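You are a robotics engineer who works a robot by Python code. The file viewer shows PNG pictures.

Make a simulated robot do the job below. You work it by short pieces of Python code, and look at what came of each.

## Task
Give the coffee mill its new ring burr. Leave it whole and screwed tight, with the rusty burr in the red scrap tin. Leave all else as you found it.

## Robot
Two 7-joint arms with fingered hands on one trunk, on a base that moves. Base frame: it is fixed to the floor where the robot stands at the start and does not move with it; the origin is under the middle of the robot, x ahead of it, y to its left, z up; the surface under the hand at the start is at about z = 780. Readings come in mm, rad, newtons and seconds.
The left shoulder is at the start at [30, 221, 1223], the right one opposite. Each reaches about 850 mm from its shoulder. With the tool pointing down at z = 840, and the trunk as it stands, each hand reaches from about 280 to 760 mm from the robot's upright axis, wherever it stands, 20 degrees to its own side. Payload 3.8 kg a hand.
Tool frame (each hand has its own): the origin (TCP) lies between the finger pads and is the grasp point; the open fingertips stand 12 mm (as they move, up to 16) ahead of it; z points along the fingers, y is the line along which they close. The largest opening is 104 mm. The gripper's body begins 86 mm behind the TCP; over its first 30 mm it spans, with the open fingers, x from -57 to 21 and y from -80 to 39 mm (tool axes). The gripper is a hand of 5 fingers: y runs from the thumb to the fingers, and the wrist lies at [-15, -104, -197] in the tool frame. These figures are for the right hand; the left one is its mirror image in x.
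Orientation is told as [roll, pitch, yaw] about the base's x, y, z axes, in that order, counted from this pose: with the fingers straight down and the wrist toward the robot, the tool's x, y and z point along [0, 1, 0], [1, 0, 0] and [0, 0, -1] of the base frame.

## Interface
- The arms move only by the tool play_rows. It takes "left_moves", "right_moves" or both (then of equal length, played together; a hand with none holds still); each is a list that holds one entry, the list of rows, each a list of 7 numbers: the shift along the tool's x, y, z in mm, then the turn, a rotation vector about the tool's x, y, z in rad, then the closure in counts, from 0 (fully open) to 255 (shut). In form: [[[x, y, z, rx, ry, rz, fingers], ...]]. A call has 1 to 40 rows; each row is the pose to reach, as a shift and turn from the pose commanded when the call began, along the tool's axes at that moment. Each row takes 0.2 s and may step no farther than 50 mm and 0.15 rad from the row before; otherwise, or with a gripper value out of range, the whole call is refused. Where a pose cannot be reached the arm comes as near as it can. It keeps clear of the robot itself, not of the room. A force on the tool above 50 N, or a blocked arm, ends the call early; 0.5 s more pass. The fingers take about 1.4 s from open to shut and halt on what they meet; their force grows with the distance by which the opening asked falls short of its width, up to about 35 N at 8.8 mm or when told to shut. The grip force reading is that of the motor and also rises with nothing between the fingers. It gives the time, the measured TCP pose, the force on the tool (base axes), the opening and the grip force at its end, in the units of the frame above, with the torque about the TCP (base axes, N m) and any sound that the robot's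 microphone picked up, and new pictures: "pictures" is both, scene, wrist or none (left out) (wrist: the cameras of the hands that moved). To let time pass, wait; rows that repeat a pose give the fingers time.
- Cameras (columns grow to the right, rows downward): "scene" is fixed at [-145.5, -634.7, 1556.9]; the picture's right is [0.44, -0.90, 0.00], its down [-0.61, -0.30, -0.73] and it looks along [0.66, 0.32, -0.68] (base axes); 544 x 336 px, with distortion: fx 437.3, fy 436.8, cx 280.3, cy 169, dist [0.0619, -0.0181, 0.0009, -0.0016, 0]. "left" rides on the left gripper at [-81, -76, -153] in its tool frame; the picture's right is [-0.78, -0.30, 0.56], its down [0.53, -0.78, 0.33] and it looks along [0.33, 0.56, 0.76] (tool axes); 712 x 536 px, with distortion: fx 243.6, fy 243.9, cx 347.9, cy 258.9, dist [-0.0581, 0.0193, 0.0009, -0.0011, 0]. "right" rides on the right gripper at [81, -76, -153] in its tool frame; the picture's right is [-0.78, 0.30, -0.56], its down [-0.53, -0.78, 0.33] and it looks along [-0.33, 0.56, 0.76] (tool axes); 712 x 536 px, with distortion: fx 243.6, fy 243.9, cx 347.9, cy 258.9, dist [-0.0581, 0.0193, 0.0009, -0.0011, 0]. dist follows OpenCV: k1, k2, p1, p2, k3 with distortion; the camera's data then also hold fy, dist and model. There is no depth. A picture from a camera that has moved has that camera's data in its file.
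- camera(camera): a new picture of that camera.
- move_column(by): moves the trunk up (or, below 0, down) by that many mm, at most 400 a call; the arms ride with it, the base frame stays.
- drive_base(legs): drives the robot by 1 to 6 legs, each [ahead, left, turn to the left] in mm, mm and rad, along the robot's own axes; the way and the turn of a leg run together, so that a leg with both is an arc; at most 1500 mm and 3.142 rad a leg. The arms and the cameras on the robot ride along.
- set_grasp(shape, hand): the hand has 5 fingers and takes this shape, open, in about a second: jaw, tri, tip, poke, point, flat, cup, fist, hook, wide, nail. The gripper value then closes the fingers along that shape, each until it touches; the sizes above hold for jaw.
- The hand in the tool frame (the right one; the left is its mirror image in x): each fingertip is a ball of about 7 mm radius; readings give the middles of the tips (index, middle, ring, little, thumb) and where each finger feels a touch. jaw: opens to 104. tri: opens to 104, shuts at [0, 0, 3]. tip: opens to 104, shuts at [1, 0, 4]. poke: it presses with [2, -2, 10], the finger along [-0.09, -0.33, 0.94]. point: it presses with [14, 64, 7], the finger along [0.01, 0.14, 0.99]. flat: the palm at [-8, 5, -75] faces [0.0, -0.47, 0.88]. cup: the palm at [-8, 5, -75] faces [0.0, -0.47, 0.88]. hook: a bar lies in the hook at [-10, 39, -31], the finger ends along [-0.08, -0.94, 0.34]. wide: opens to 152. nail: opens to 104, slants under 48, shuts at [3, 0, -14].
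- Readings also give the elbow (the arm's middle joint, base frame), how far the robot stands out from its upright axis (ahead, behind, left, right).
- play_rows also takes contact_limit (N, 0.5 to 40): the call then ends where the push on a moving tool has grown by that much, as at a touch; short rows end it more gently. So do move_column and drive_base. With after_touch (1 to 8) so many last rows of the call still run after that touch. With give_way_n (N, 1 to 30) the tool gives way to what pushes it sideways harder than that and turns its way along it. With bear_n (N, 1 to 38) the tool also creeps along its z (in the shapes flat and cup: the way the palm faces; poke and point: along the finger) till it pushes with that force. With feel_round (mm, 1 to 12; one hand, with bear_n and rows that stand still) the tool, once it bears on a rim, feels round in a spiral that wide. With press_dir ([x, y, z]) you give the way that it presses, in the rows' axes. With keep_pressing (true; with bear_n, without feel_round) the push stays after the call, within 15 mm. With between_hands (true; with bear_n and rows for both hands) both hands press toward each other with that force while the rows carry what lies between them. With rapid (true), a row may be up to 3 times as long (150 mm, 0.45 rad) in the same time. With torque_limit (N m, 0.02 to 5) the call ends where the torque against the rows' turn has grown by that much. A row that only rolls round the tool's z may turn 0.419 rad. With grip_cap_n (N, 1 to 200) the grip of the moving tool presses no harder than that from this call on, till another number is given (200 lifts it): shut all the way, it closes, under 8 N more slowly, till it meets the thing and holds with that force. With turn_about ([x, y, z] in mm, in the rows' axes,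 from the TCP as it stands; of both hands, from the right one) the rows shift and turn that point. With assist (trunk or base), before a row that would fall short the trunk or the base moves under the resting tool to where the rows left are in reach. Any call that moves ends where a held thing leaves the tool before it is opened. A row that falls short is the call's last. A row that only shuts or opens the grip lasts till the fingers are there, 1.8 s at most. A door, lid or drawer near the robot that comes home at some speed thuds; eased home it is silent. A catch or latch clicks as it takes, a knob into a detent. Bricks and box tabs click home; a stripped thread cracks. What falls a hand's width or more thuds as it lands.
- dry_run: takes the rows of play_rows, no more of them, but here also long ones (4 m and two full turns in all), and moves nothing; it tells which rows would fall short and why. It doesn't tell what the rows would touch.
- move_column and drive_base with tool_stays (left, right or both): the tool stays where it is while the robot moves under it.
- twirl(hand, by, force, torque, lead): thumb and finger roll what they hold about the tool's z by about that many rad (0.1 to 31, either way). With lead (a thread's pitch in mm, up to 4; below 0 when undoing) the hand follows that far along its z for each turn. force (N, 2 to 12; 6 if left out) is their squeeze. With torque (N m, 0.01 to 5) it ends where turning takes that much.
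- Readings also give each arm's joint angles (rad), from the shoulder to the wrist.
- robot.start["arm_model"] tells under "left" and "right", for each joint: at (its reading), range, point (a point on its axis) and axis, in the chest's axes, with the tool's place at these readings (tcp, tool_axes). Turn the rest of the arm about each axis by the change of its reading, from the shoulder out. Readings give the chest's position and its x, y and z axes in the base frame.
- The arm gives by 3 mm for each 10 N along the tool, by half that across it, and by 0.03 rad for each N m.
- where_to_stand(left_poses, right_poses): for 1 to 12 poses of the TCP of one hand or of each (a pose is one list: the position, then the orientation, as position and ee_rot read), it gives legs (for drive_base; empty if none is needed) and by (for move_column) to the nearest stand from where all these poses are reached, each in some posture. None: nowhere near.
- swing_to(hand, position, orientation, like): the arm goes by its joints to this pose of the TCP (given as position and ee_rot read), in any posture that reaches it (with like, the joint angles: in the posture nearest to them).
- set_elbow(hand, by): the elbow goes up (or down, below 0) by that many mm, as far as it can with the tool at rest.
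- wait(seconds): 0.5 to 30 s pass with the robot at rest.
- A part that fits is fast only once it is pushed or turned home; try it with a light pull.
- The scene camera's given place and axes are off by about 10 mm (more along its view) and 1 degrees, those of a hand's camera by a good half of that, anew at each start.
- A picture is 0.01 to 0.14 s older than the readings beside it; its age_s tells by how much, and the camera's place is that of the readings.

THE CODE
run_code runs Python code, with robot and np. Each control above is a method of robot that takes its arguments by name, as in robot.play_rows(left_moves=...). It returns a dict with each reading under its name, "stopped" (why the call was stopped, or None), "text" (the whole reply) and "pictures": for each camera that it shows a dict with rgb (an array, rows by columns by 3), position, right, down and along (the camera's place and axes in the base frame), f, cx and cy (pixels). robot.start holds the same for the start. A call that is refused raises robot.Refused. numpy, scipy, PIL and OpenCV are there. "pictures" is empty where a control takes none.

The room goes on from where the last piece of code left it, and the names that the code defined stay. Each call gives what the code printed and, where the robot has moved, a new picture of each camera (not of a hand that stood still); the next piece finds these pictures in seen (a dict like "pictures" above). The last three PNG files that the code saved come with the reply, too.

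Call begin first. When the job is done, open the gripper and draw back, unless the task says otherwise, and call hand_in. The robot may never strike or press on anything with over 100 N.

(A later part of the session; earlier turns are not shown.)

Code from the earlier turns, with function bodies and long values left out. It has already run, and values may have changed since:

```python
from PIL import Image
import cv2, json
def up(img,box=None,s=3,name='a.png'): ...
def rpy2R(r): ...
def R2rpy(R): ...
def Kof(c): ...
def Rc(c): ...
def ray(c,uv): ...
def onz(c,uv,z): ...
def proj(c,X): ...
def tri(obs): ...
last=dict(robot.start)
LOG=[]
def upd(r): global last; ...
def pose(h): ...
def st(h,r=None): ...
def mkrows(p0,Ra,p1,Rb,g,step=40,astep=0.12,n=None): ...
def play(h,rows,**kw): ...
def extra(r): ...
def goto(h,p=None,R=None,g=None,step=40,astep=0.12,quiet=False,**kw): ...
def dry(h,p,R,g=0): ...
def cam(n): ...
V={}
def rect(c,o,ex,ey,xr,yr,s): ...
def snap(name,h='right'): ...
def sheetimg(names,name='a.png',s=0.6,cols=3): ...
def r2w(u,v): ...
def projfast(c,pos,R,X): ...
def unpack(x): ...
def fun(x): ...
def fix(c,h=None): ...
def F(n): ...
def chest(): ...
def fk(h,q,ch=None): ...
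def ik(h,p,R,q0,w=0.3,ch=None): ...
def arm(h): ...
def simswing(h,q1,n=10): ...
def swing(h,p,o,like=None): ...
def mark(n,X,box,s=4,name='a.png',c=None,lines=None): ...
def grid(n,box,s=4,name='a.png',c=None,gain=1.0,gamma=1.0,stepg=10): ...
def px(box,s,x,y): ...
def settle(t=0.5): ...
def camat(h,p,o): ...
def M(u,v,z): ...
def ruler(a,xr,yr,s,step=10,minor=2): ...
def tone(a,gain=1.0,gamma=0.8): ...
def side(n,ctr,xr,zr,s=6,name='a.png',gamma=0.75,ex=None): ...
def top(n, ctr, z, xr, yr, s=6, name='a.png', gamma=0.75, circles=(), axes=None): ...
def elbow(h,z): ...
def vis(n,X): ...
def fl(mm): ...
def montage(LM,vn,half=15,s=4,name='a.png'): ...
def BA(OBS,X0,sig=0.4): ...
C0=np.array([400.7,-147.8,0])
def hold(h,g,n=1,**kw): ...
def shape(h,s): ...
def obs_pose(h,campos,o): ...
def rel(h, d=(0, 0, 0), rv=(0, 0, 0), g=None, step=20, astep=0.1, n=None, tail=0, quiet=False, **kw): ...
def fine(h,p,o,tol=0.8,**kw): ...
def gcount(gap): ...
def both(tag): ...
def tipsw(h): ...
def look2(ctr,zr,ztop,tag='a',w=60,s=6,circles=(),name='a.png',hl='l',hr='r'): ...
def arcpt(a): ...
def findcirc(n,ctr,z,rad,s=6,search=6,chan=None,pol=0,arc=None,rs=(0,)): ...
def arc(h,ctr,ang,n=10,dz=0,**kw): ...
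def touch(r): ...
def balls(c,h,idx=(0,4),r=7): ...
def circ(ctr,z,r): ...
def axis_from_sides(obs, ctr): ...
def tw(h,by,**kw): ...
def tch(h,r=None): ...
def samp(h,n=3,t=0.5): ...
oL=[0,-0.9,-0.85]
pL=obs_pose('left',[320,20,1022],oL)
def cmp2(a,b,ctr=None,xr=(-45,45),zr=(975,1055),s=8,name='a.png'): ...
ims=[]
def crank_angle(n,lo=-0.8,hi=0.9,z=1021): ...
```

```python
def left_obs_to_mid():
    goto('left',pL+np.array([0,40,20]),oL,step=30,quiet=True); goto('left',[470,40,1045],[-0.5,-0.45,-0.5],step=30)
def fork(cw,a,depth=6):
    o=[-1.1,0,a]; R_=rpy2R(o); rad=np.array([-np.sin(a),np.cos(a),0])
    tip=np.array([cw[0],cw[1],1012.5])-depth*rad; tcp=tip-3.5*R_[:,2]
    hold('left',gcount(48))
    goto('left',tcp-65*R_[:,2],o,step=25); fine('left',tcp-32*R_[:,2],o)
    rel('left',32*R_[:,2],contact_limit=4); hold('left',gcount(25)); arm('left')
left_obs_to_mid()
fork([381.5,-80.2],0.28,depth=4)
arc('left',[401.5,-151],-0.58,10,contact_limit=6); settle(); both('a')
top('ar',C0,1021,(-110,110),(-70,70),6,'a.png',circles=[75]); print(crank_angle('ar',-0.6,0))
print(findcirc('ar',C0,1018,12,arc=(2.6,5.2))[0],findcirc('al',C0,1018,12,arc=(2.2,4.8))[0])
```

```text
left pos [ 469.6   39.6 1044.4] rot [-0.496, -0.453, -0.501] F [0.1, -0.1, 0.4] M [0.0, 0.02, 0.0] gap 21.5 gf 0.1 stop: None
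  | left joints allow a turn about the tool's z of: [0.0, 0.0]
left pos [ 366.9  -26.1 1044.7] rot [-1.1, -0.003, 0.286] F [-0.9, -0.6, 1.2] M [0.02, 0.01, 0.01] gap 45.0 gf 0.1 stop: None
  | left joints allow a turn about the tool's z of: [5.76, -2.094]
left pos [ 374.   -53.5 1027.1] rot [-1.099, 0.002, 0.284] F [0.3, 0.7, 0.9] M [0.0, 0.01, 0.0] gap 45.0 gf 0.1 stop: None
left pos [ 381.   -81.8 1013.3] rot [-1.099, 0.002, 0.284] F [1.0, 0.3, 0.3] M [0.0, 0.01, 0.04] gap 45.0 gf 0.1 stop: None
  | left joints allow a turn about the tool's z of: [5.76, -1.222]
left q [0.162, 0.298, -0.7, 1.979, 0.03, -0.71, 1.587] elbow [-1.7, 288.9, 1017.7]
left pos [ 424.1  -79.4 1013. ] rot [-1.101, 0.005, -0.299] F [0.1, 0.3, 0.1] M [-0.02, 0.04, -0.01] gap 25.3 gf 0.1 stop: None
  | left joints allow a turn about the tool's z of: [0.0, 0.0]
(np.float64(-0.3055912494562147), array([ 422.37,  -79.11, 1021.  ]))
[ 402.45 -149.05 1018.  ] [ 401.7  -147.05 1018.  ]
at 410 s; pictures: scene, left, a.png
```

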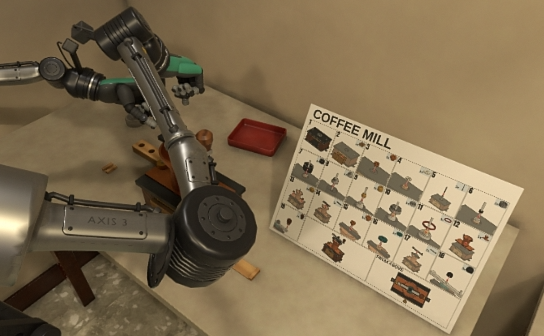

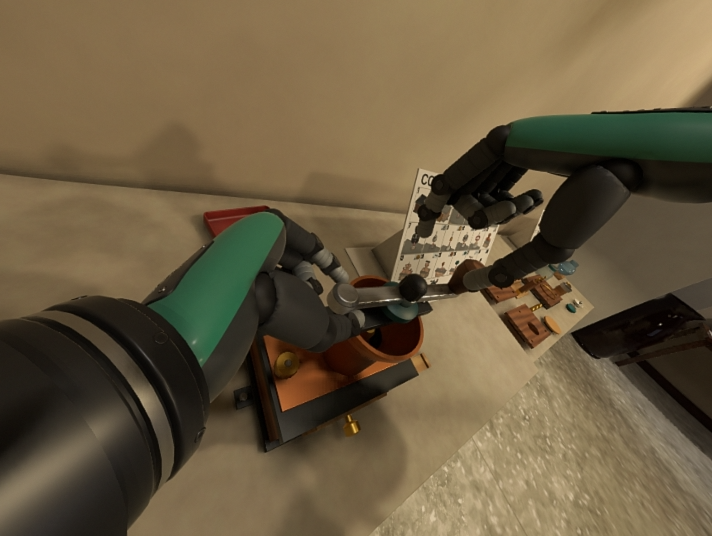

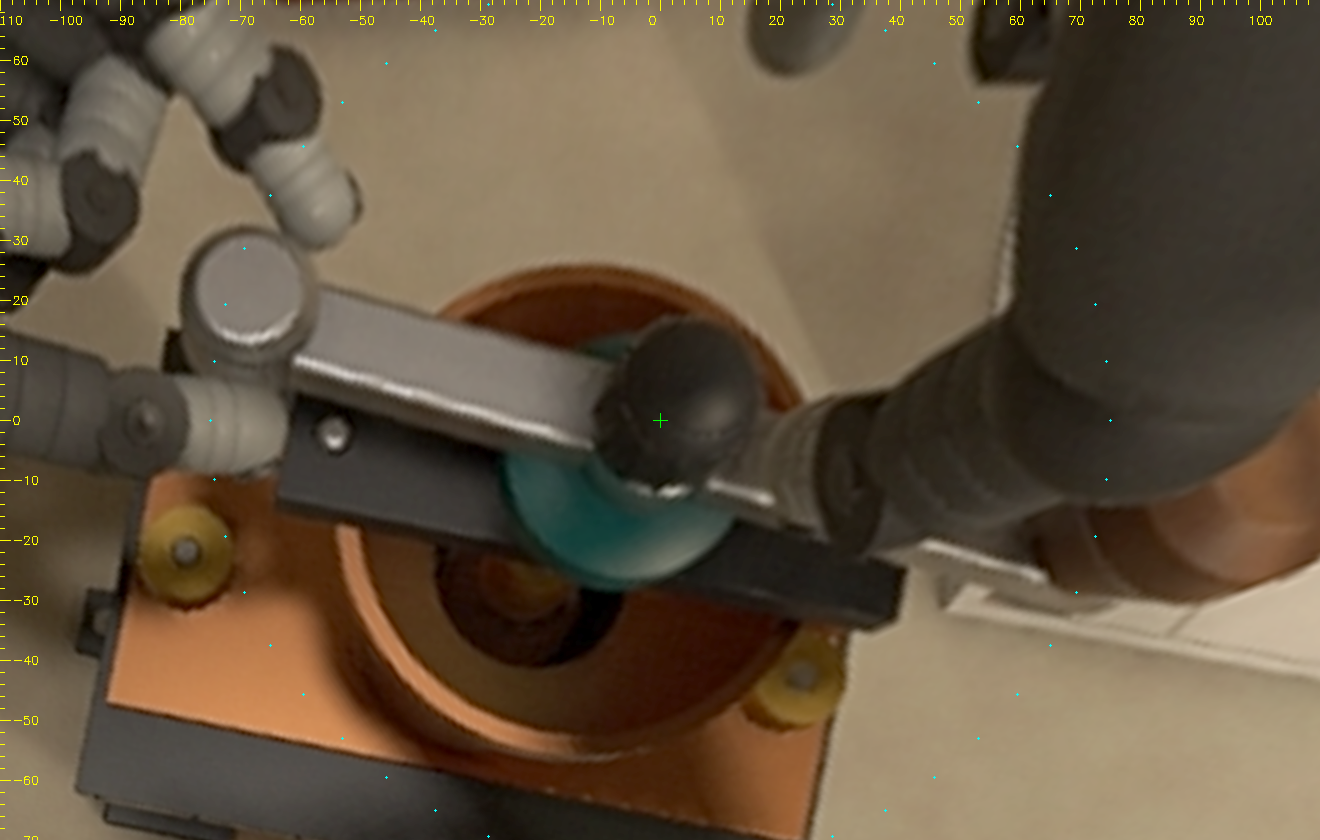

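```python
hold('right',gcount(36))
fine('right',[401.8,-148.5,1048],[0,0,-0.15]); p0,_=pose('right')
rel('right',[0,0,1027-p0[2]],contact_limit=4); settle(); st('right')
hold('right',gcount(28))
for cap in [4,9,14]:
    hold('right',255,grip_cap_n=cap); samp('right',1)
def turnsteps(h,da,n,other='left'):
    for i in range(n):
        r=rel(h,rv=[0,0,da],quiet=True,tail=2); f=r[h+'_fingertips']; T=tch(h)
        print('  yaw %.3f'%r[h+'_ee_rot'][2],r[h+'_position'],'Mz',r[h+'_moment'][2],'gap',r[h+'_finger_gap'],'gf',r[h+'_grip_force'],'F',r.get(h+'_mean force'),'oth',r.get(other+'_mean force'),'tips',f[0],f[4],r['stopped'] or ''); 
        ls=[l for l in r['text'].split('\n') if 'sound' in l or 'heard' in l]
        if ls: print(ls)
        if r[h+'_finger_gap']<8 or r['stopped']: break
if last['right_finger_gap']>15: turnsteps('right',0.08,9)
both('a')
```

```text
right pos [ 402.  -148.3 1046.9] rot [0.0, 0.005, -0.152] F [-0.7, -0.1, -0.4] M [0.01, 0.0, -0.02] gap 35.9 gf 0.0 stop: None
right pos [ 402.  -147.9 1028.8] rot [0.0, 0.005, -0.152] F [-0.1, -0.3, -0.9] M [0.0, 0.05, 0.03] gap 35.9 gf 0.1 stop: None
  | right joints allow a turn about the tool's z of: [1.92, -3.84]
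right pos [ 401.9 -147.9 1029. ] rot [0.0, 0.005, -0.152] F [0.4, -0.5, 0.6] M [0.02, 0.04, 0.04] gap 35.9 gf 0.2 stop: None
  z [400.4, -153.0, 1030.2] gap 11.2 gf 3.6 F [0.38, -2.9, 2.88] tips [1.9, 12.8, 3.5] [-0.8, -14.3, 2.4] touch None
  z [404.0, -155.9, 1030.4] gap 6.0 gf 0.0 F [2.73, -11.9, 6.0] tips [2.0, 5.9, 3.0] [-3.6, -2.3, -0.5] touch None
  z [408.4, -157.0, 1028.5] gap 0.8 gf 14.3 F [6.27, -3.62, -1.64] tips [8.0, 0.8, 1.4] [0.5, 9.8, -2.9] touch [[7.8, 0.9, 1.5]]
at 422 s; pictures: scene, right
```

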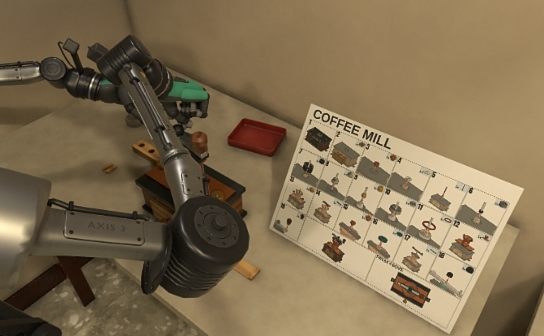

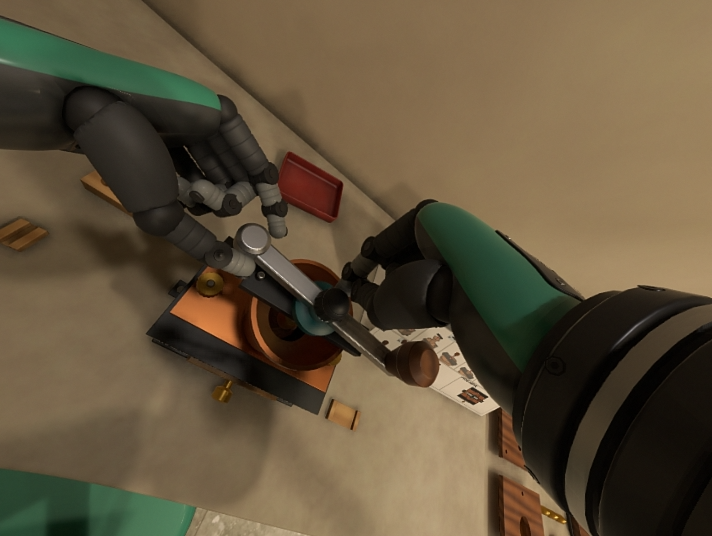

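```python
for i,t in enumerate(LOG):
    ls=[l for l in t.split('\n') if not l.startswith(('time_s','left_','right_','trunk travel','robot x','stands out','chest','left joints','right joints'))]
    if ls and i>60: print(i,t.split('\n')[0],ls)
for t in LOG[-4:]: print([l for l in t.split('\n') if l.startswith(('time','right_pos','right_ft','right_mean','right_mom','right_finger_g','right_grip','right_touch','right_fingertips','left_ft','left_mean','left_touch'))])
hold('right',gcount(42),grip_cap_n=200); settle(); st('right'); st('left')
```

```text
74 time_s: 162.3 ["stopped in row 4 (left hand): the force on the tool changed by as much as was asked; the commanded pose now lies on the row's line, as far along as the tool got"]
94 time_s: 198.2 ['stopped in row 1 (left hand): the held thing left the tool; the commanded pose is now the measured one']
185 time_s: 421.0 ['stopped in row 1 (right hand): the held thing left the tool; the commanded pose is now the measured one']
['time_s: 416.7', 'left_ft_force: [0.4, 0.3, -0.2]', 'left_mean force: [-0.1, 0.09, -0.03]', 'right_position: [401.6, -148.2, 1029.3]', 'right_ft_force: [0.3, -1.0, 0.8]', 'right_mean force: [0.24, -0.32, 0.14]', 'right_moment: [0.05, 0.01, 0.0]', 'right_finger_gap: 29.0', 'right_grip_force: 0.0', 'right_fingertips: [[1.0, 20.6, 3.6], [-7.7, -2.1, -47.2], [-24.3, -7.0, -55.3], [-36.5, -8.6, -62.6], [-0.3, -21.7, 3.2]]']
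['time_s: 417.6', 'left_ft_force: [-0.5, 0.3, -1.0]', 'left_mean force: [-0.1, -0.16, -0.12]', 'right_position: [400.2, -149.4, 1028.6]', 'right_ft_force: [-0.8, -0.8, 2.3]', 'right_mean force: [0.05, -0.05, 0.51]', 'right_moment: [0.01, -0.01, 0.01]', 'right_finger_gap: 14.5', 'right_grip_force: 2.4', 'right_fingertips: [[0.2, 16.4, 4.5], [-9.1, -3.1, -46.6], [-24.3, -7.0, -55.3], [-36.3, -8.3, -60.1], [-0.2, -13.4, 3.2]]', 'right_touch: [-, -, -, -, [0.4, -12.1, 2.5]]']
['time_s: 419.2', 'left_ft_force: [-0.9, -0.7, 0.2]', 'left_mean force: [-0.3, 0.33, -0.4]', 'left_touch: [-, -, -, -, [1.3, -15.5, -2.7]]', 'right_position: [400.2, -153.7, 1029.6]', 'right_ft_force: [0.4, -8.4, 3.4]', 'right_mean force: [0.1, -7.87, 4.24]', 'right_moment: [-0.03, -0.02, -0.03]', 'right_finger_gap: 7.9', 'right_grip_force: 8.7', 'right_fingertips: [[2.0, 8.0, 2.4], [-9.1, -3.7, -57.6], [-25.5, -5.2, -63.8], [-37.0, -6.0, -69.1], [-3.9, -7.5, 1.6]]', 'right_touch: [[1.9, 6.9, 3.2], -, -, -, [0.3, -6.6, 1.9]]']
['time_s: 421.0', 'left_ft_force: [-0.6, -0.3, -0.2]', 'left_mean force: [-0.87, 0.28, 0.04]', 'left_touch: [-, -, -, -, [1.1, -13.3, 1.5]]', 'right_position: [406.7, -157.6, 1028.6]', 'right_ft_force: [5.7, -3.2, -1.1]', 'right_mean force: [4.56, -10.32, 3.92]', 'right_moment: [-0.01, -0.03, -0.04]', 'right_finger_gap: 0.7', 'right_grip_force: 14.0', 'right_fingertips: [[7.4, 0.1, 1.8], [-8.5, -2.3, -55.9], [-24.7, -6.9, -64.0], [-36.2, -6.6, -69.2], [-0.9, 8.3, -3.3]]', 'right_touch: [[6.4, 0.9, 1.2], -, -, -, -]']
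right pos [ 408.1 -157.1 1028.8] rot [-0.009, -0.005, -0.165] F [0.2, -0.9, 0.1] M [0.05, -0.01, 0.02] gap 42.3 gf 0.0 stop: None
left pos [ 423.4  -80.1 1014.4] rot [-1.1, 0.004, -0.298] F [-0.2, 0.0, -0.8] M [0.01, 0.01, -0.01] gap 24.3 gf 0.0 stop: None
at 424 s; pictures: scene, right
```

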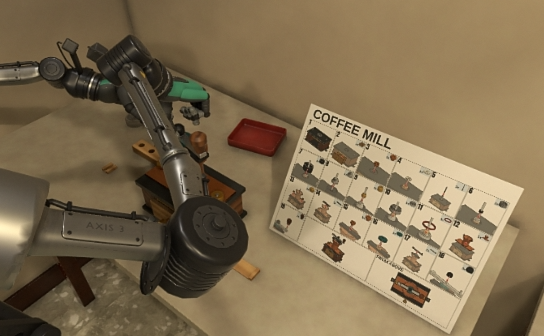

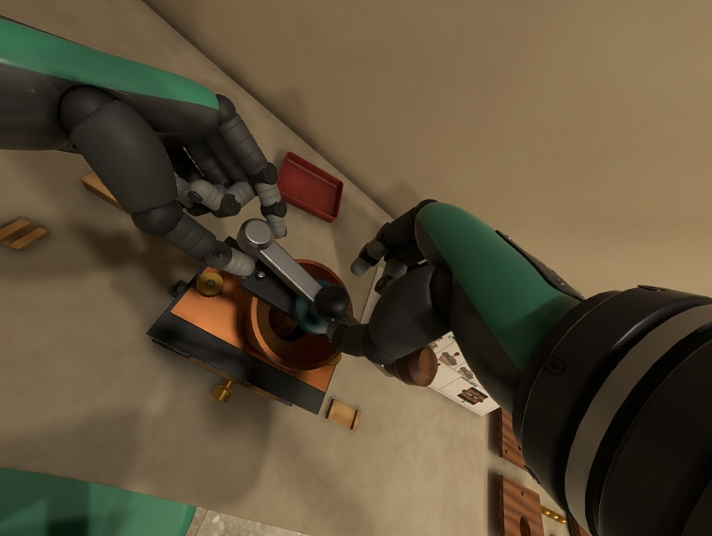

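```python
rel('right',[0,0,15],quiet=True)
hold('right',gcount(36))
fine('right',[401.5,-148,1045],[0,0,-0.1]); both('a')
c1=findcirc('ar',C0,1018,12,arc=(2.6,5.2))[0]; c2=findcirc('al',C0,1018,12,arc=(2.2,4.8))[0]; print(c1,c2)
cc=(c1+c2)/2-np.array([0.7,0,0])
ims=[]
for yw in [-0.1,0.05,0.2,0.35,0.5]:
    fine('right',[cc[0],cc[1],1026],[0,0,yw],step=10)
    hold('right',gcount(27))
    hold('right',255,grip_cap_n=3); samp('right',1); snap('t1'); ims.append(grid('t1',(315,260,385,330),4.4,None,gamma=0.5))
    hold('right',gcount(36))
Image.fromarray(np.hstack(ims)).save('a.png')
```

```text
right pos [ 402.6 -148.1 1045.4] rot [-0.005, -0.001, -0.1] F [-0.1, 0.4, 1.0] M [-0.05, -0.06, -0.02] gap 36.2 gf 0.1 stop: None
[ 397.45 -144.8  1018.  ] [ 401.2 -145.3 1018. ]
right pos [ 397.6 -145.8 1025.2] rot [0.002, 0.001, -0.1] F [-0.4, 0.1, -1.9] M [0.01, 0.0, -0.01] gap 36.2 gf 0.1 stop: None
  z [398.9, -145.7, 1026.3] gap 19.3 gf 3.3 F [0.64, 0.16, 1.1] tips [1.0, 14.6, 4.0] [0.3, -16.3, 1.4] touch None
right pos [ 398.3 -145.8 1025.7] rot [-0.007, 0.001, 0.057] F [0.1, 0.1, 0.1] M [-0.01, 0.02, 0.01] gap 36.5 gf 0.0 stop: None
  z [398.5, -145.9, 1025.9] gap 22.6 gf 3.3 F [0.4, -0.48, 1.06] tips [1.3, 15.7, 2.8] [0.5, -16.7, 2.4] touch [[0.6, 12.7, 3.5], [0.1, -12.1, 1.4]]
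right pos [ 398.4 -144.2 1025.8] rot [-0.002, -0.004, 0.197] F [-0.7, 0.7, -0.7] M [0.0, 0.02, -0.01] gap 38.1 gf 0.1 stop: None
  z [399.5, -145.8, 1024.9] gap 19.1 gf 2.6 F [0.08, -0.08, 0.26] tips [0.4, 15.1, 4.1] [0.0, -16.7, 3.1] touch [[1.2, 11.9, 3.5], [0.3, -12.1, 3.2]]
right pos [ 397.1 -143.7 1025.9] rot [0.006, 0.0, 0.353] F [-0.1, -0.4, -0.4] M [0.04, 0.01, 0.0] gap 35.8 gf 0.1 stop: None
  z [399.1, -142.5, 1026.8] gap 12.4 gf 2.9 F [0.67, 0.22, 3.67] tips [0.5, 14.1, 4.2] [1.3, -13.8, 2.8] touch None
right pos [ 399.1 -145.1 1026.9] rot [0.0, 0.002, 0.495] F [0.0, 0.2, 0.1] M [0.01, -0.01, -0.04] gap 34.2 gf 0.1 stop: None
  z [399.6, -145.8, 1028.4] gap 7.9 gf 3.2 F [1.89, -0.06, 5.19] tips [0.6, 11.8, 4.6] [0.5, -16.0, 3.9] touch [[0.2, 10.7, 6.4], [-2.1, -14.8, 5.3]]
at 462 s; pictures: scene, right, a.png
```

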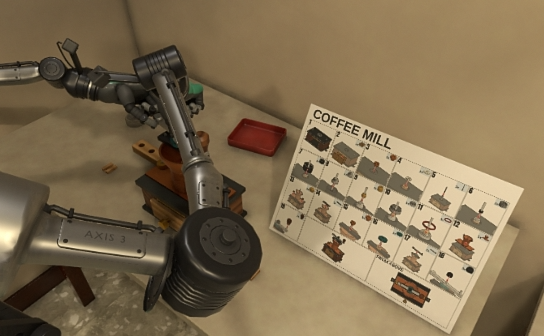

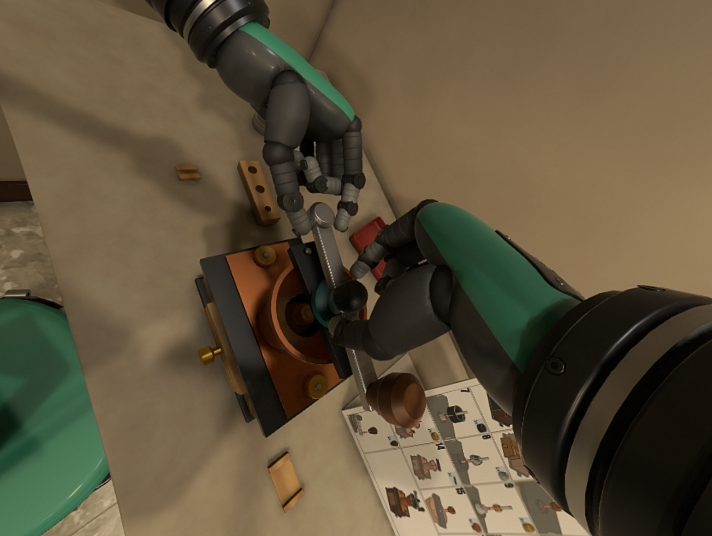

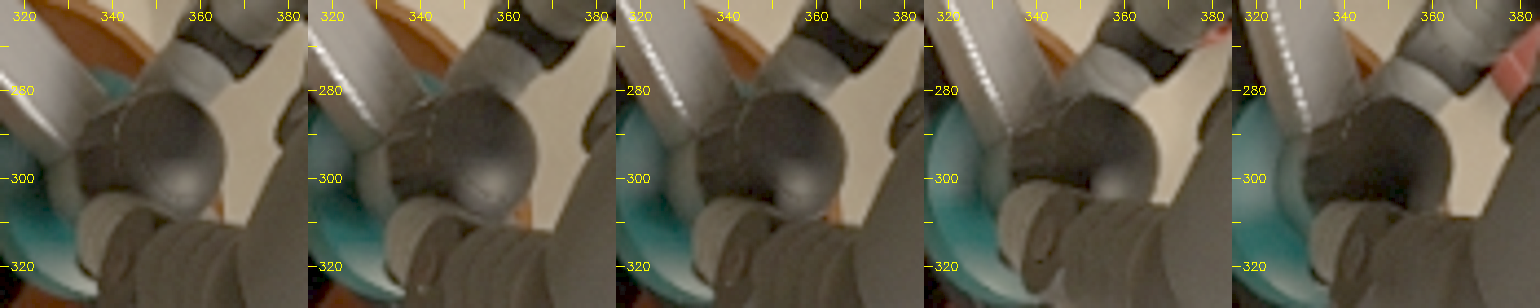

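```python
fine('right',[399,-146,1029],[0,0,0.3],step=10)
hold('right',gcount(27),grip_cap_n=200); 
ims=[];ims2=[]
for gp in [27,23,21,19]:
    hold('right',gcount(gp)); print(gp); samp('right',1)
    for k in range(2 if gp!=19 else 4):
        snap('t1'); snap('t2','left'); ims.append(grid('t1',(315,260,385,330),4.4,None,gamma=0.5)); ims2.append(grid('t2',(375,245,445,315),4.4,None,gamma=0.5))
samp('right',3)
Image.fromarray(np.vstack([np.hstack(ims[:5]),np.hstack(ims2[:5]),np.hstack(ims[5:]),np.hstack(ims2[5:])])).save('a.png')
hold('right',gcount(36));
```

```text
right pos [ 399.4 -146.1 1028.5] rot [0.001, -0.003, 0.306] F [-0.3, 0.4, 0.9] M [0.0, -0.01, -0.01] gap 33.0 gf 0.0 stop: None
27
  z [399.4, -146.1, 1028.5] gap 24.9 gf 0.0 F [0.39, 0.13, 0.17] tips [0.0, 20.8, 4.4] [-1.0, -21.3, 2.6] touch None
23
  z [399.3, -146.2, 1028.5] gap 23.5 gf 0.2 F [-0.06, 0.32, 0.16] tips [-0.1, 17.7, 4.1] [0.2, -20.1, 2.8] touch [[0.8, 12.6, 3.9], [1.3, -12.9, 2.9]]
21
  z [399.3, -146.3, 1028.3] gap 23.8 gf 8.7 F [-0.15, -0.37, -0.09] tips [-0.1, 17.7, 4.1] [-0.5, -17.9, 2.8] touch [[1.8, 13.5, 4.6], [0.7, -11.4, 3.1]]
19
  z [401.3, -147.4, 1034.1] gap 16.3 gf 1.8 F [2.18, -5.43, 12.68] tips [0.9, 12.5, 3.1] [-0.3, -11.0, 2.1] touch [[1.3, 12.2, 6.2], [0.0, -11.5, 4.7]]
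  z [400.8, -147.6, 1034.4] gap 15.1 gf 0.9 F [1.52, -2.5, 12.5] tips [0.9, 12.5, 3.1] [-0.9, -13.6, 2.7] touch [[1.1, 11.7, 5.1], [-0.1, -11.3, 6.3]]
  z [400.6, -147.6, 1035.7] gap 18.4 gf 0.4 F [1.14, -2.2, 11.99] tips [0.9, 12.5, 3.1] [0.8, -15.8, 2.1] touch [[0.8, 13.0, 6.2]]
  z [400.5, -147.5, 1035.7] gap 19.1 gf 0.6 F [1.27, -2.27, 12.09] tips [0.9, 12.5, 3.1] [-0.4, -17.1, 1.7] touch [[0.2, 11.8, 6.3]]
at 474 s; pictures: scene, right, a.png
```

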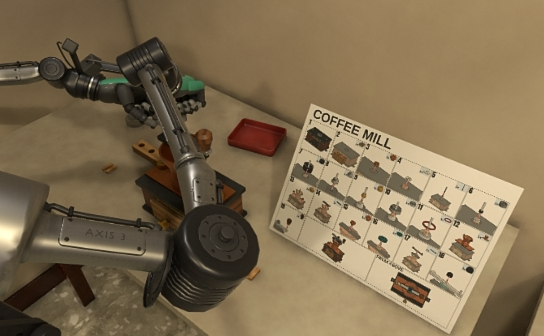

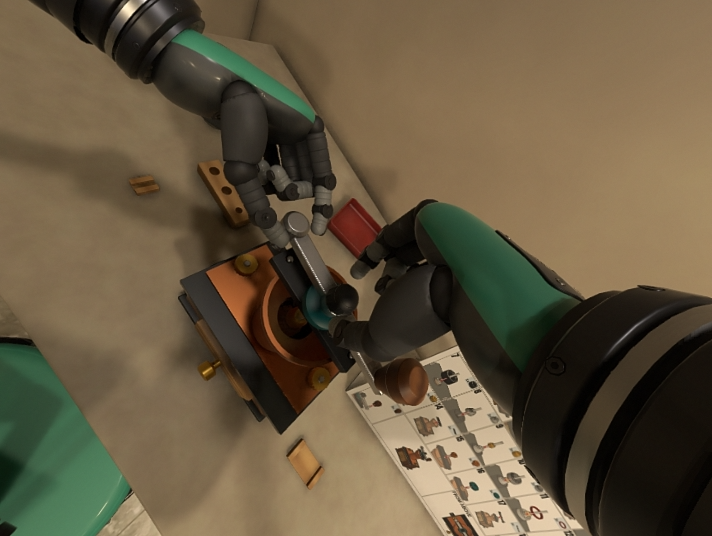

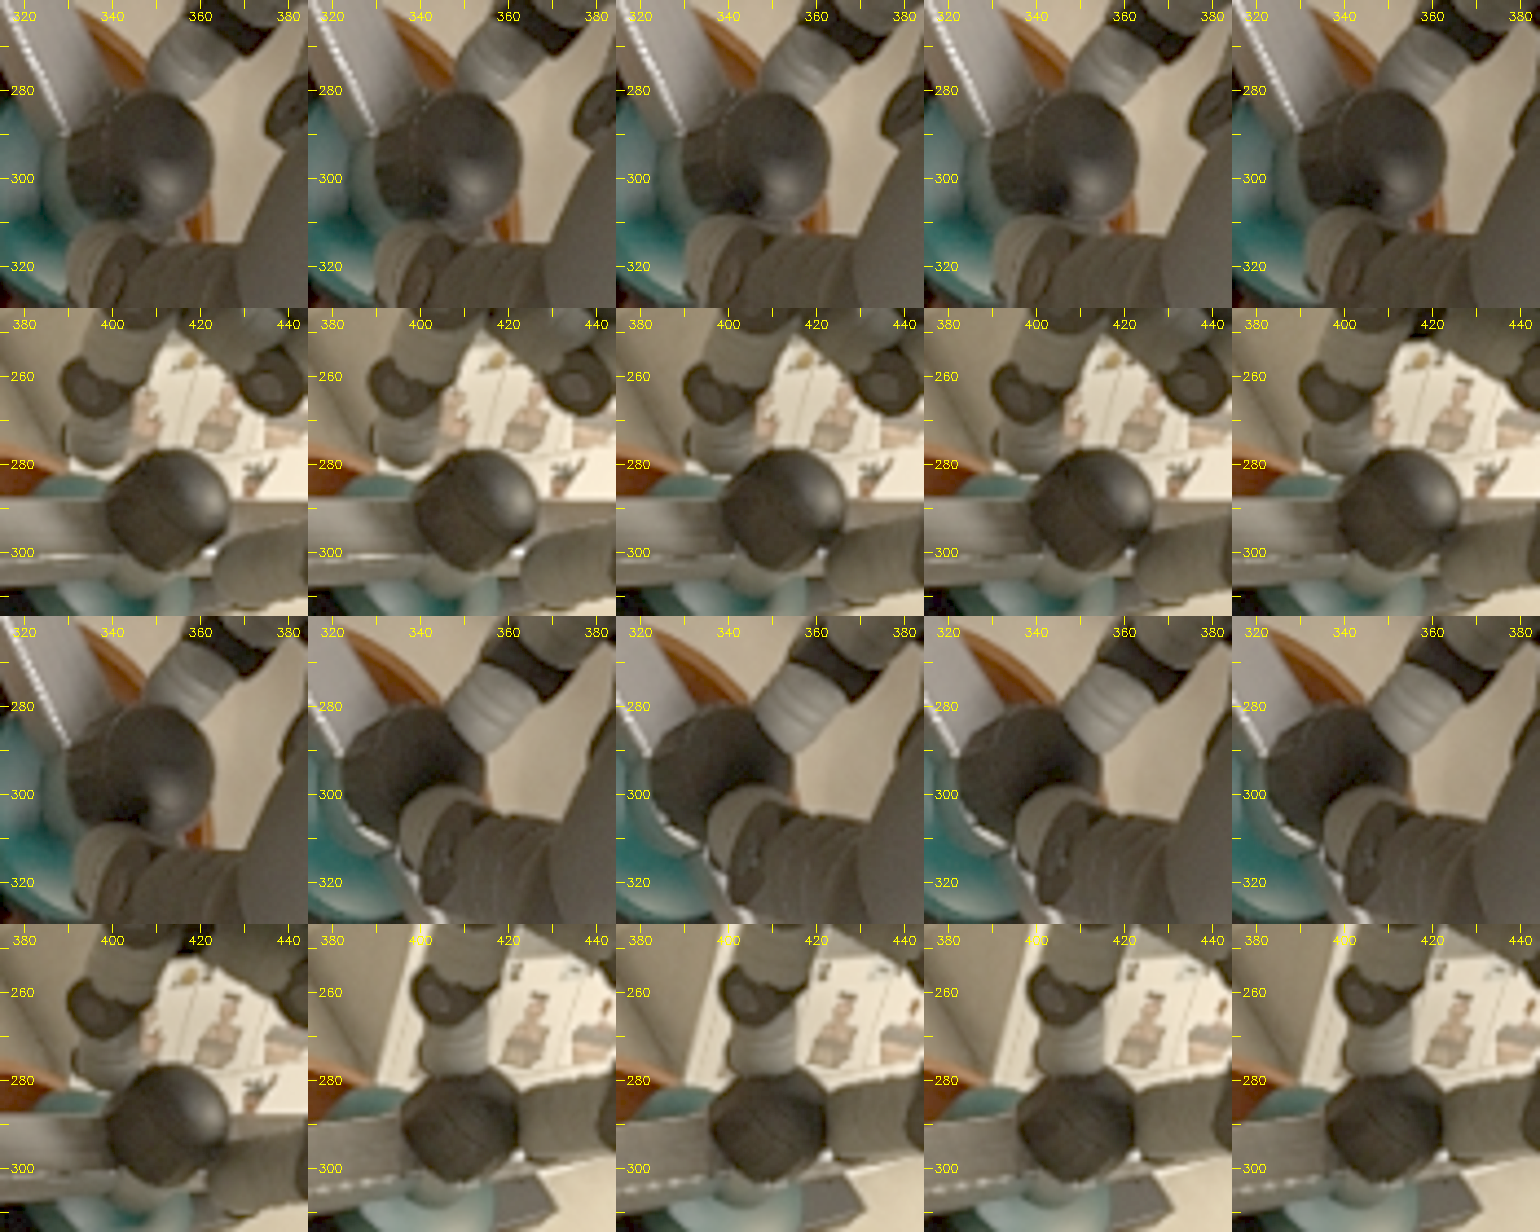

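```python
def gstate(h,t=0.5):
    r=settle(t); T=tch(h) or []; f=r[h+'_fingertips']
    return dict(gap=r[h+'_finger_gap'],gf=r[h+'_grip_force'],F=np.array(r[h+'_mean force']),nt=sum(x is not None for x in T),p=np.array(r[h+'_position']),T=[x for x in T if x],d=f[0][1]-f[4][1])
def seat(h,p,o,width,caps=(3,6,9,12),tries=5,opengap=None,verbose=True,sag=3.5):
    og=opengap or width+10
    for k in range(tries):
        hold(h,gcount(og),grip_cap_n=200)
        goto(h,p,o,quiet=True,step=8,astep=0.25); settle(); p0,Ra=pose(h)
        d=np.array(p)-p0
        if np.linalg.norm(d)>1.2: rel(h,d*0.7,quiet=True)
        hold(h,gcount(width+2.5)); ok=True
        for c in caps:
            hold(h,255,grip_cap_n=c); s=gstate(h)
            good=s['nt']>=2 and s['gap']>width-sag-0.3*c and np.linalg.norm(s['F'])<2.5
            if verbose: print('  try',k,'cap',c,'gap',s['gap'],'gf',s['gf'],'d %.1f'%s['d'],'F',s['F'],'nt',s['nt'],s['p'],'ok' if good else 'BAD')
            if not good: ok=False; break
        if ok: return True
    hold(h,gcount(og),grip_cap_n=200)
    return False
pc=np.array([400.3,-146.8,1027])
ok=seat('right',pc,[0,0,-0.1],24.5)
if ok:
    snap('t1'); turnsteps('right',0.08,8); snap('t2')
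    Image.fromarray(np.hstack([grid(n,(315,260,385,330),8,None,gamma=0.5) for n in ('t1','t2')])).save('a.png')
```

```text
Traceback (most recent call last):
  File "code62", line 22, in <module>
    ok=seat('right',pc,[0,0,-0.1],24.5)
  File "code62", line 9, in seat
    goto(h,p,o,quiet=True,step=8,astep=0.25); settle(); p0,Ra=pose(h)
    ~~~~^^^^^^^^^^^^^^^^^^^^^^^^^^^^^^^^^^^^
  File "code3", line 32, in goto
    r=play(h,rows,**kw)
  File "code3", line 19, in play
    r=robot.play_rows(**{h+'_moves':[rows]},**kw); upd(r); GR[h]=rows[-1][6]; LOG.append(r['text']); return r
Refused: row 1 steps farther than a row can; nothing moved
at 475 s; pictures: scene
```

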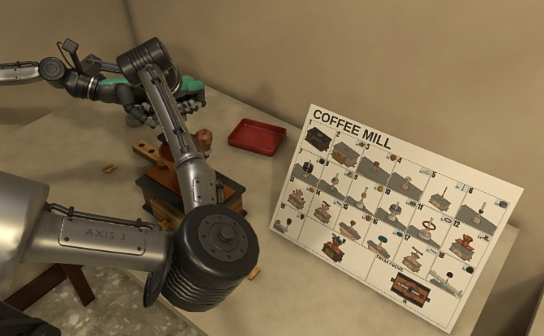

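```python
def seat(h,p,o,width,caps=(3,6,9,12),tries=5,opengap=None,verbose=True,sag=3.5):
    og=opengap or width+10
    for k in range(tries):
        hold(h,gcount(og),grip_cap_n=200)
        goto(h,p,o,quiet=True,step=8,astep=0.14); settle(); p0,Ra=pose(h)
        d=np.array(p)-p0
        if np.linalg.norm(d)>1.2: rel(h,d*0.7,quiet=True)
        hold(h,gcount(width+2.5)); ok=True
        for c in caps:
            hold(h,255,grip_cap_n=c); s=gstate(h)
            good=s['nt']>=2 and s['gap']>width-sag-0.3*c and np.linalg.norm(s['F'])<2.5
            if verbose: print('  try',k,'cap',c,'gap',s['gap'],'gf',s['gf'],'d %.1f'%s['d'],'F',s['F'],'nt',s['nt'],s['p'],'ok' if good else 'BAD')
            if not good: ok=False; break
        if ok: return True
    hold(h,gcount(og),grip_cap_n=200)
    return False
ok=seat('right',pc,[0,0,-0.1],24.5)
if ok:
    snap('t1'); turnsteps('right',0.08,8); snap('t2')
    Image.fromarray(np.hstack([grid(n,(315,260,385,330),8,None,gamma=0.5) for n in ('t1','t2')])).save('a.png')
```

```text
try 0 cap 3 gap 15.9 gf 3.1 d 29.0 F [1.02 0.38 3.12] nt 0 [ 398.7 -146.1 1027.2] BAD
  try 1 cap 3 gap 20.5 gf 3.0 d 35.4 F [-0.37  0.08 -0.17] nt 2 [ 400.6 -148.2 1027. ] ok
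  try 1 cap 6 gap 19.2 gf 6.1 d 33.9 F [0.16 0.32 0.42] nt 2 [ 400.7 -148.1 1027. ] BAD
  try 2 cap 3 gap 22.4 gf 3.0 d 36.4 F [0.48 0.85 0.81] nt 2 [ 400.3 -147.2 1027.5] ok
  try 2 cap 6 gap 17.4 gf 5.7 d 27.8 F [0.89 1.74 2.64] nt 2 [ 400.7 -145.6 1027.7] BAD
  try 3 cap 3 gap 13.6 gf 3.0 d 24.3 F [0.85 2.43 1.92] nt 2 [ 400.7 -145.3 1027.8] BAD
  try 4 cap 3 gap 20.3 gf 2.9 d 36.0 F [ 0.58 -0.02 -0.04] nt 2 [ 398.9 -146.9 1027.1] ok
  try 4 cap 6 gap 17.2 gf 6.1 d 33.7 F [0.24 0.05 0.1 ] nt 2 [ 399.  -146.9 1027.3] BAD
at 506 s; pictures: scene, right
```

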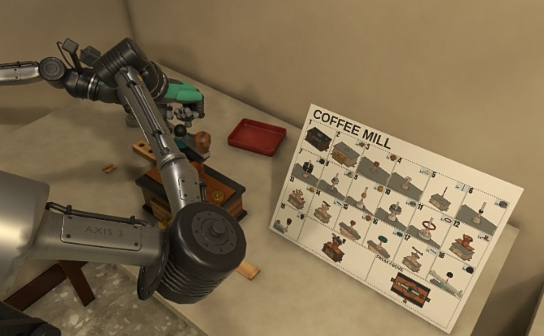

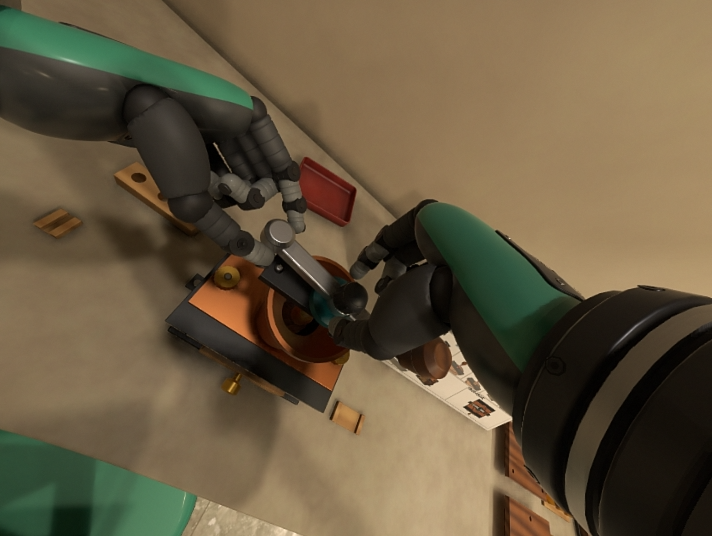

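```python
def left_fork_to_obs():
    hold('left',gcount(45),grip_cap_n=200); rel('left',-70*pose('left')[1][:,2],quiet=True)
    goto('left',[470,40,1045],[-0.5,-0.45,-0.5],step=30,quiet=True); hold('left',200)
    goto('left',pL+np.array([0,25,10]),oL,step=30,quiet=True); goto('left',pL,oL); settle()
pL=obs_pose('left',[345,35,1024],oL)
left_fork_to_obs()
ims=[]
for k in range(6):
    hold('right',gcount(34),grip_cap_n=200); goto('right',[400.5,-147,1027],[0,0,0.05+0.05*k],quiet=True,step=8); hold('right',gcount(27))
    hold('right',255,grip_cap_n=5); s=gstate('right'); print(k,s); snap('t1','left'); a=side('t1',C0,(-32,32),(1000,1050),8,None,gamma=0.6); cv2.putText(a,'d=%.1f'%s['d'],(200,390),0,0.7,(0,255,0),2); ims.append(a)
hold('right',gcount(34),grip_cap_n=200)
Image.fromarray(np.vstack([np.hstack(ims[:3]),np.hstack(ims[3:])])).save('a.png')
```

```text
left pos [518.  -38.3 988. ] rot [0.007, -0.895, -0.856] F [-0.5, -0.4, -0.2] M [-0.03, -0.02, 0.03] gap 22.7 gf 0.0 stop: None
  | left joints allow a turn about the tool's z of: [2.793, -2.269]
0 {'gap': 14.8, 'gf': 4.4, 'F': array([-0.03,  0.53,  0.16]), 'nt': 2, 'p': array([ 401.2, -144.6, 1025.7]), 'T': [[-1.3, 9.9, 4.8], [-1.4, -13.0, 2.5]], 'd': 32.9}
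1 {'gap': 19.9, 'gf': 4.5, 'F': array([-0.13,  0.21,  0.34]), 'nt': 2, 'p': array([ 400.3, -148.2, 1027.5]), 'T': [[-0.8, 12.1, 3.9], [-0.6, -13.4, 3.7]], 'd': 36.0}
2 {'gap': 16.3, 'gf': 5.0, 'F': array([0.04, 0.23, 0.3 ]), 'nt': 2, 'p': array([ 400.2, -146.8, 1027.7]), 'T': [[-0.8, 11.9, 5.1], [-1.1, -13.2, 3.0]], 'd': 34.1}
3 {'gap': 19.6, 'gf': 5.1, 'F': array([-0.12,  0.15,  0.28]), 'nt': 2, 'p': array([ 400.2, -147.4, 1026.6]), 'T': [[-0.7, 12.4, 3.9], [-0.9, -13.3, 3.4]], 'd': 35.0}
4 {'gap': 23.1, 'gf': 5.5, 'F': array([-0.85,  0.59,  1.16]), 'nt': 2, 'p': array([ 400.1, -144.9, 1027.3]), 'T': [[-0.3, 12.1, 2.9], [-2.0, -11.8, 2.5]], 'd': 35.5}
5 {'gap': 20.3, 'gf': 5.6, 'F': array([ 0.05, -0.18, -0.33]), 'nt': 2, 'p': array([ 400.4, -148.3, 1027.9]), 'T': [[-0.4, 12.9, 4.7], [0.6, -12.2, 2.8]], 'd': 35.5}
at 543 s; pictures: scene, right, left, a.png
```

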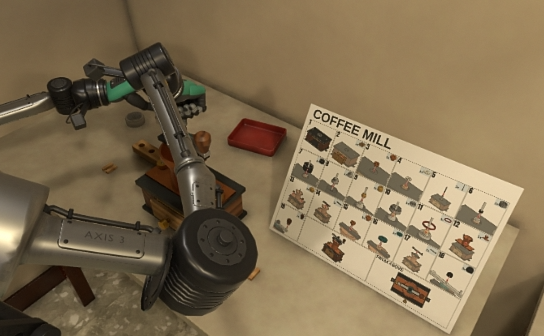

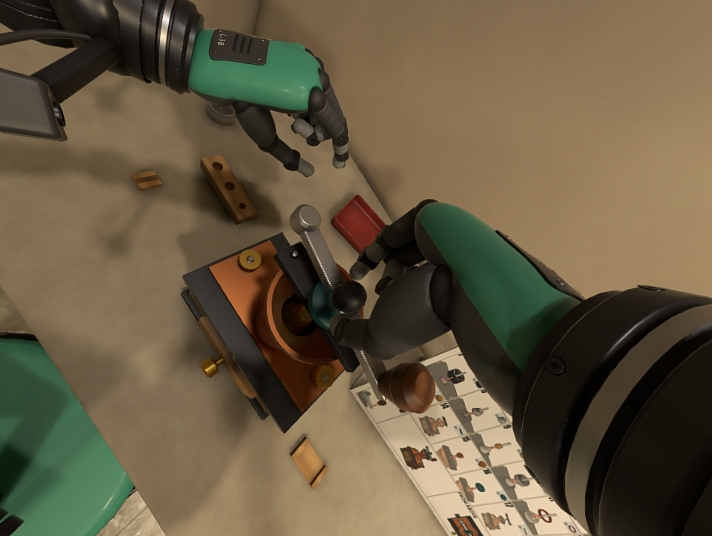

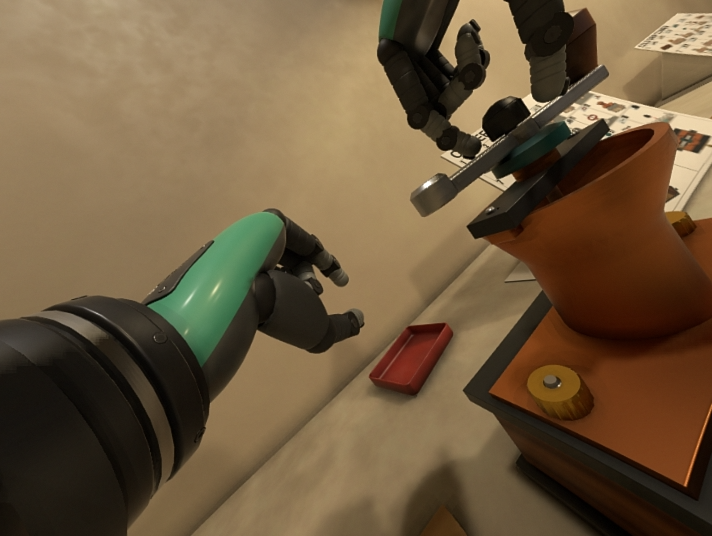

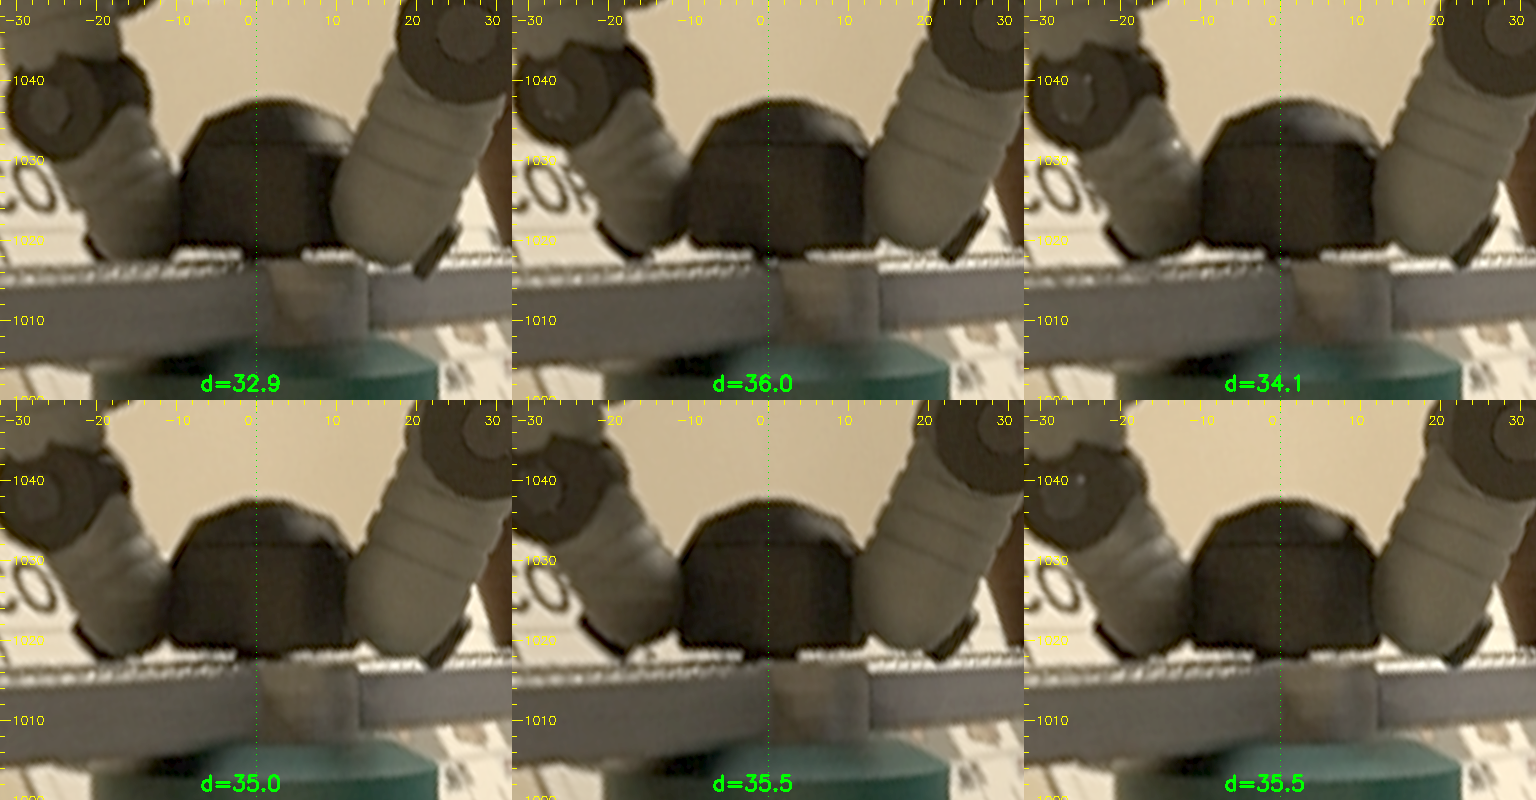

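```python
goto('right',[400.5,-147.3,1027.5],[0,0,0.0],quiet=True,step=8); hold('right',gcount(27))
hold('right',255,grip_cap_n=6); print(gstate('right')); both('b0')
rel('right',rv=[0,0,0.3],astep=0.05); print(gstate('right')); both('b1')
print(crank_angle('b0r',-0.7,0.2),crank_angle('b1r',-0.7,0.2))
for i in range(3):
    rel('right',[0,0,1.5],quiet=True); print(gstate('right'))
both('b2')
ims=[side(n,C0,(-32,32),(985,1050),8,None,gamma=0.6) for n in ('b0l','b1l','b2l')]
Image.fromarray(np.hstack(ims)).save('a.png')
```

```text
{'gap': 18.8, 'gf': 6.7, 'F': array([ 0.76, -0.15,  0.18]), 'nt': 2, 'p': array([ 401.1, -147.5, 1026.2]), 'T': [[0.9, 12.4, 3.5], [-0.7, -12.9, 2.6]], 'd': 34.8}
right pos [ 400.2 -147.4 1026.6] rot [-0.001, 0.0, 0.299] F [-0.7, -0.7, 0.2] M [-0.03, 0.0, -0.03] gap 17.5 gf 5.9 stop: None
  | right joints allow a turn about the tool's z of: [1.047, -3.491]
{'gap': 19.2, 'gf': 6.4, 'F': array([-0.08,  0.05,  0.47]), 'nt': 2, 'p': array([ 400.2, -147.3, 1026.4]), 'T': [[1.5, 12.6, 4.1], [0.3, -12.2, 3.1]], 'd': 36.2}
(np.float64(-0.364804362502279), array([ 426.46,  -80.34, 1021.  ])) (np.float64(-0.3587267353265266), array([ 426.46,  -79.09, 1021.  ]))
{'gap': 18.2, 'gf': 6.0, 'F': array([ 0.1 , -0.36, -1.54]), 'nt': 2, 'p': array([ 400.8, -146.2, 1028.3]), 'T': [[0.7, 12.3, 4.0], [-1.0, -11.6, 2.4]], 'd': 31.2}
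{'gap': 18.3, 'gf': 6.0, 'F': array([ 0.18,  0.13, -3.65]), 'nt': 2, 'p': array([ 401.2, -147.1, 1029.1]), 'T': [[0.8, 11.7, 3.9], [-0.4, -13.1, 1.7]], 'd': 31.2}
{'gap': 18.3, 'gf': 5.9, 'F': array([-0.1 ,  0.47, -2.85]), 'nt': 2, 'p': array([ 400.3, -146.8, 1032.2]), 'T': [[1.4, 11.3, 4.6], [0.4, -12.2, 1.8]], 'd': 31.2}
at 553 s; pictures: scene, right, a.png
```

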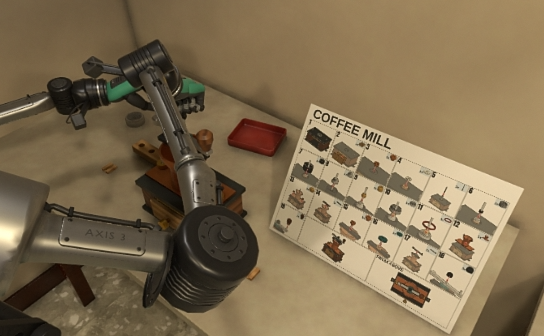

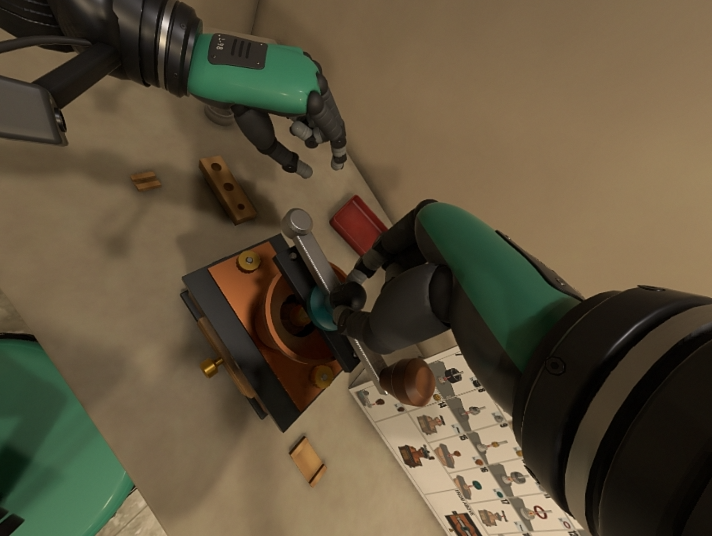

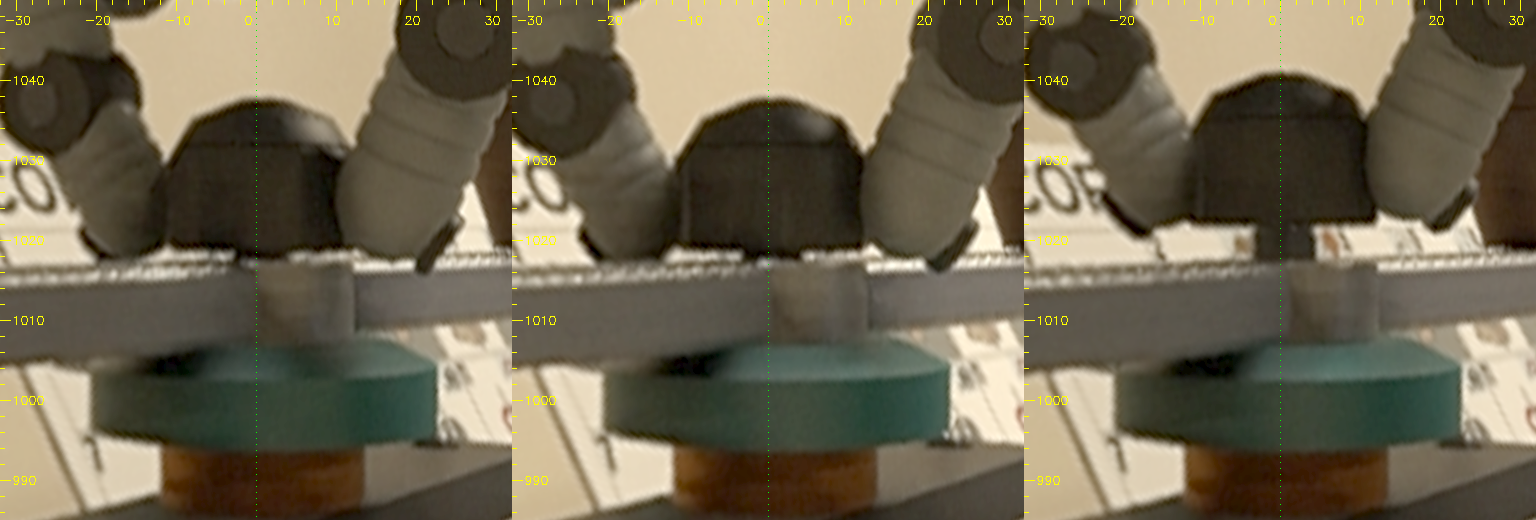

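```python
ims=[top(n,C0,930,(-40,40),(-40,40),9,None,gamma=0.4) for n in ('b1r','b2r')]
Image.fromarray(np.hstack(ims)).save('a.png')
ims=[side(n,C0,(-20,20),(962,1030),12,None,gamma=0.45) for n in ('b0l','b1l','b2l')]
Image.fromarray(np.hstack(ims)).save('b.png')
print(gstate('right',2.0))
```

```text
{'gap': 18.2, 'gf': 5.9, 'F': array([ 0.28,  0.16, -2.86]), 'nt': 2, 'p': array([ 400.3, -146.9, 1032.3]), 'T': [[0.8, 11.8, 3.6], [0.2, -11.7, 2.0]], 'd': 31.2}
at 555 s; pictures: scene, a.png, b.png
```

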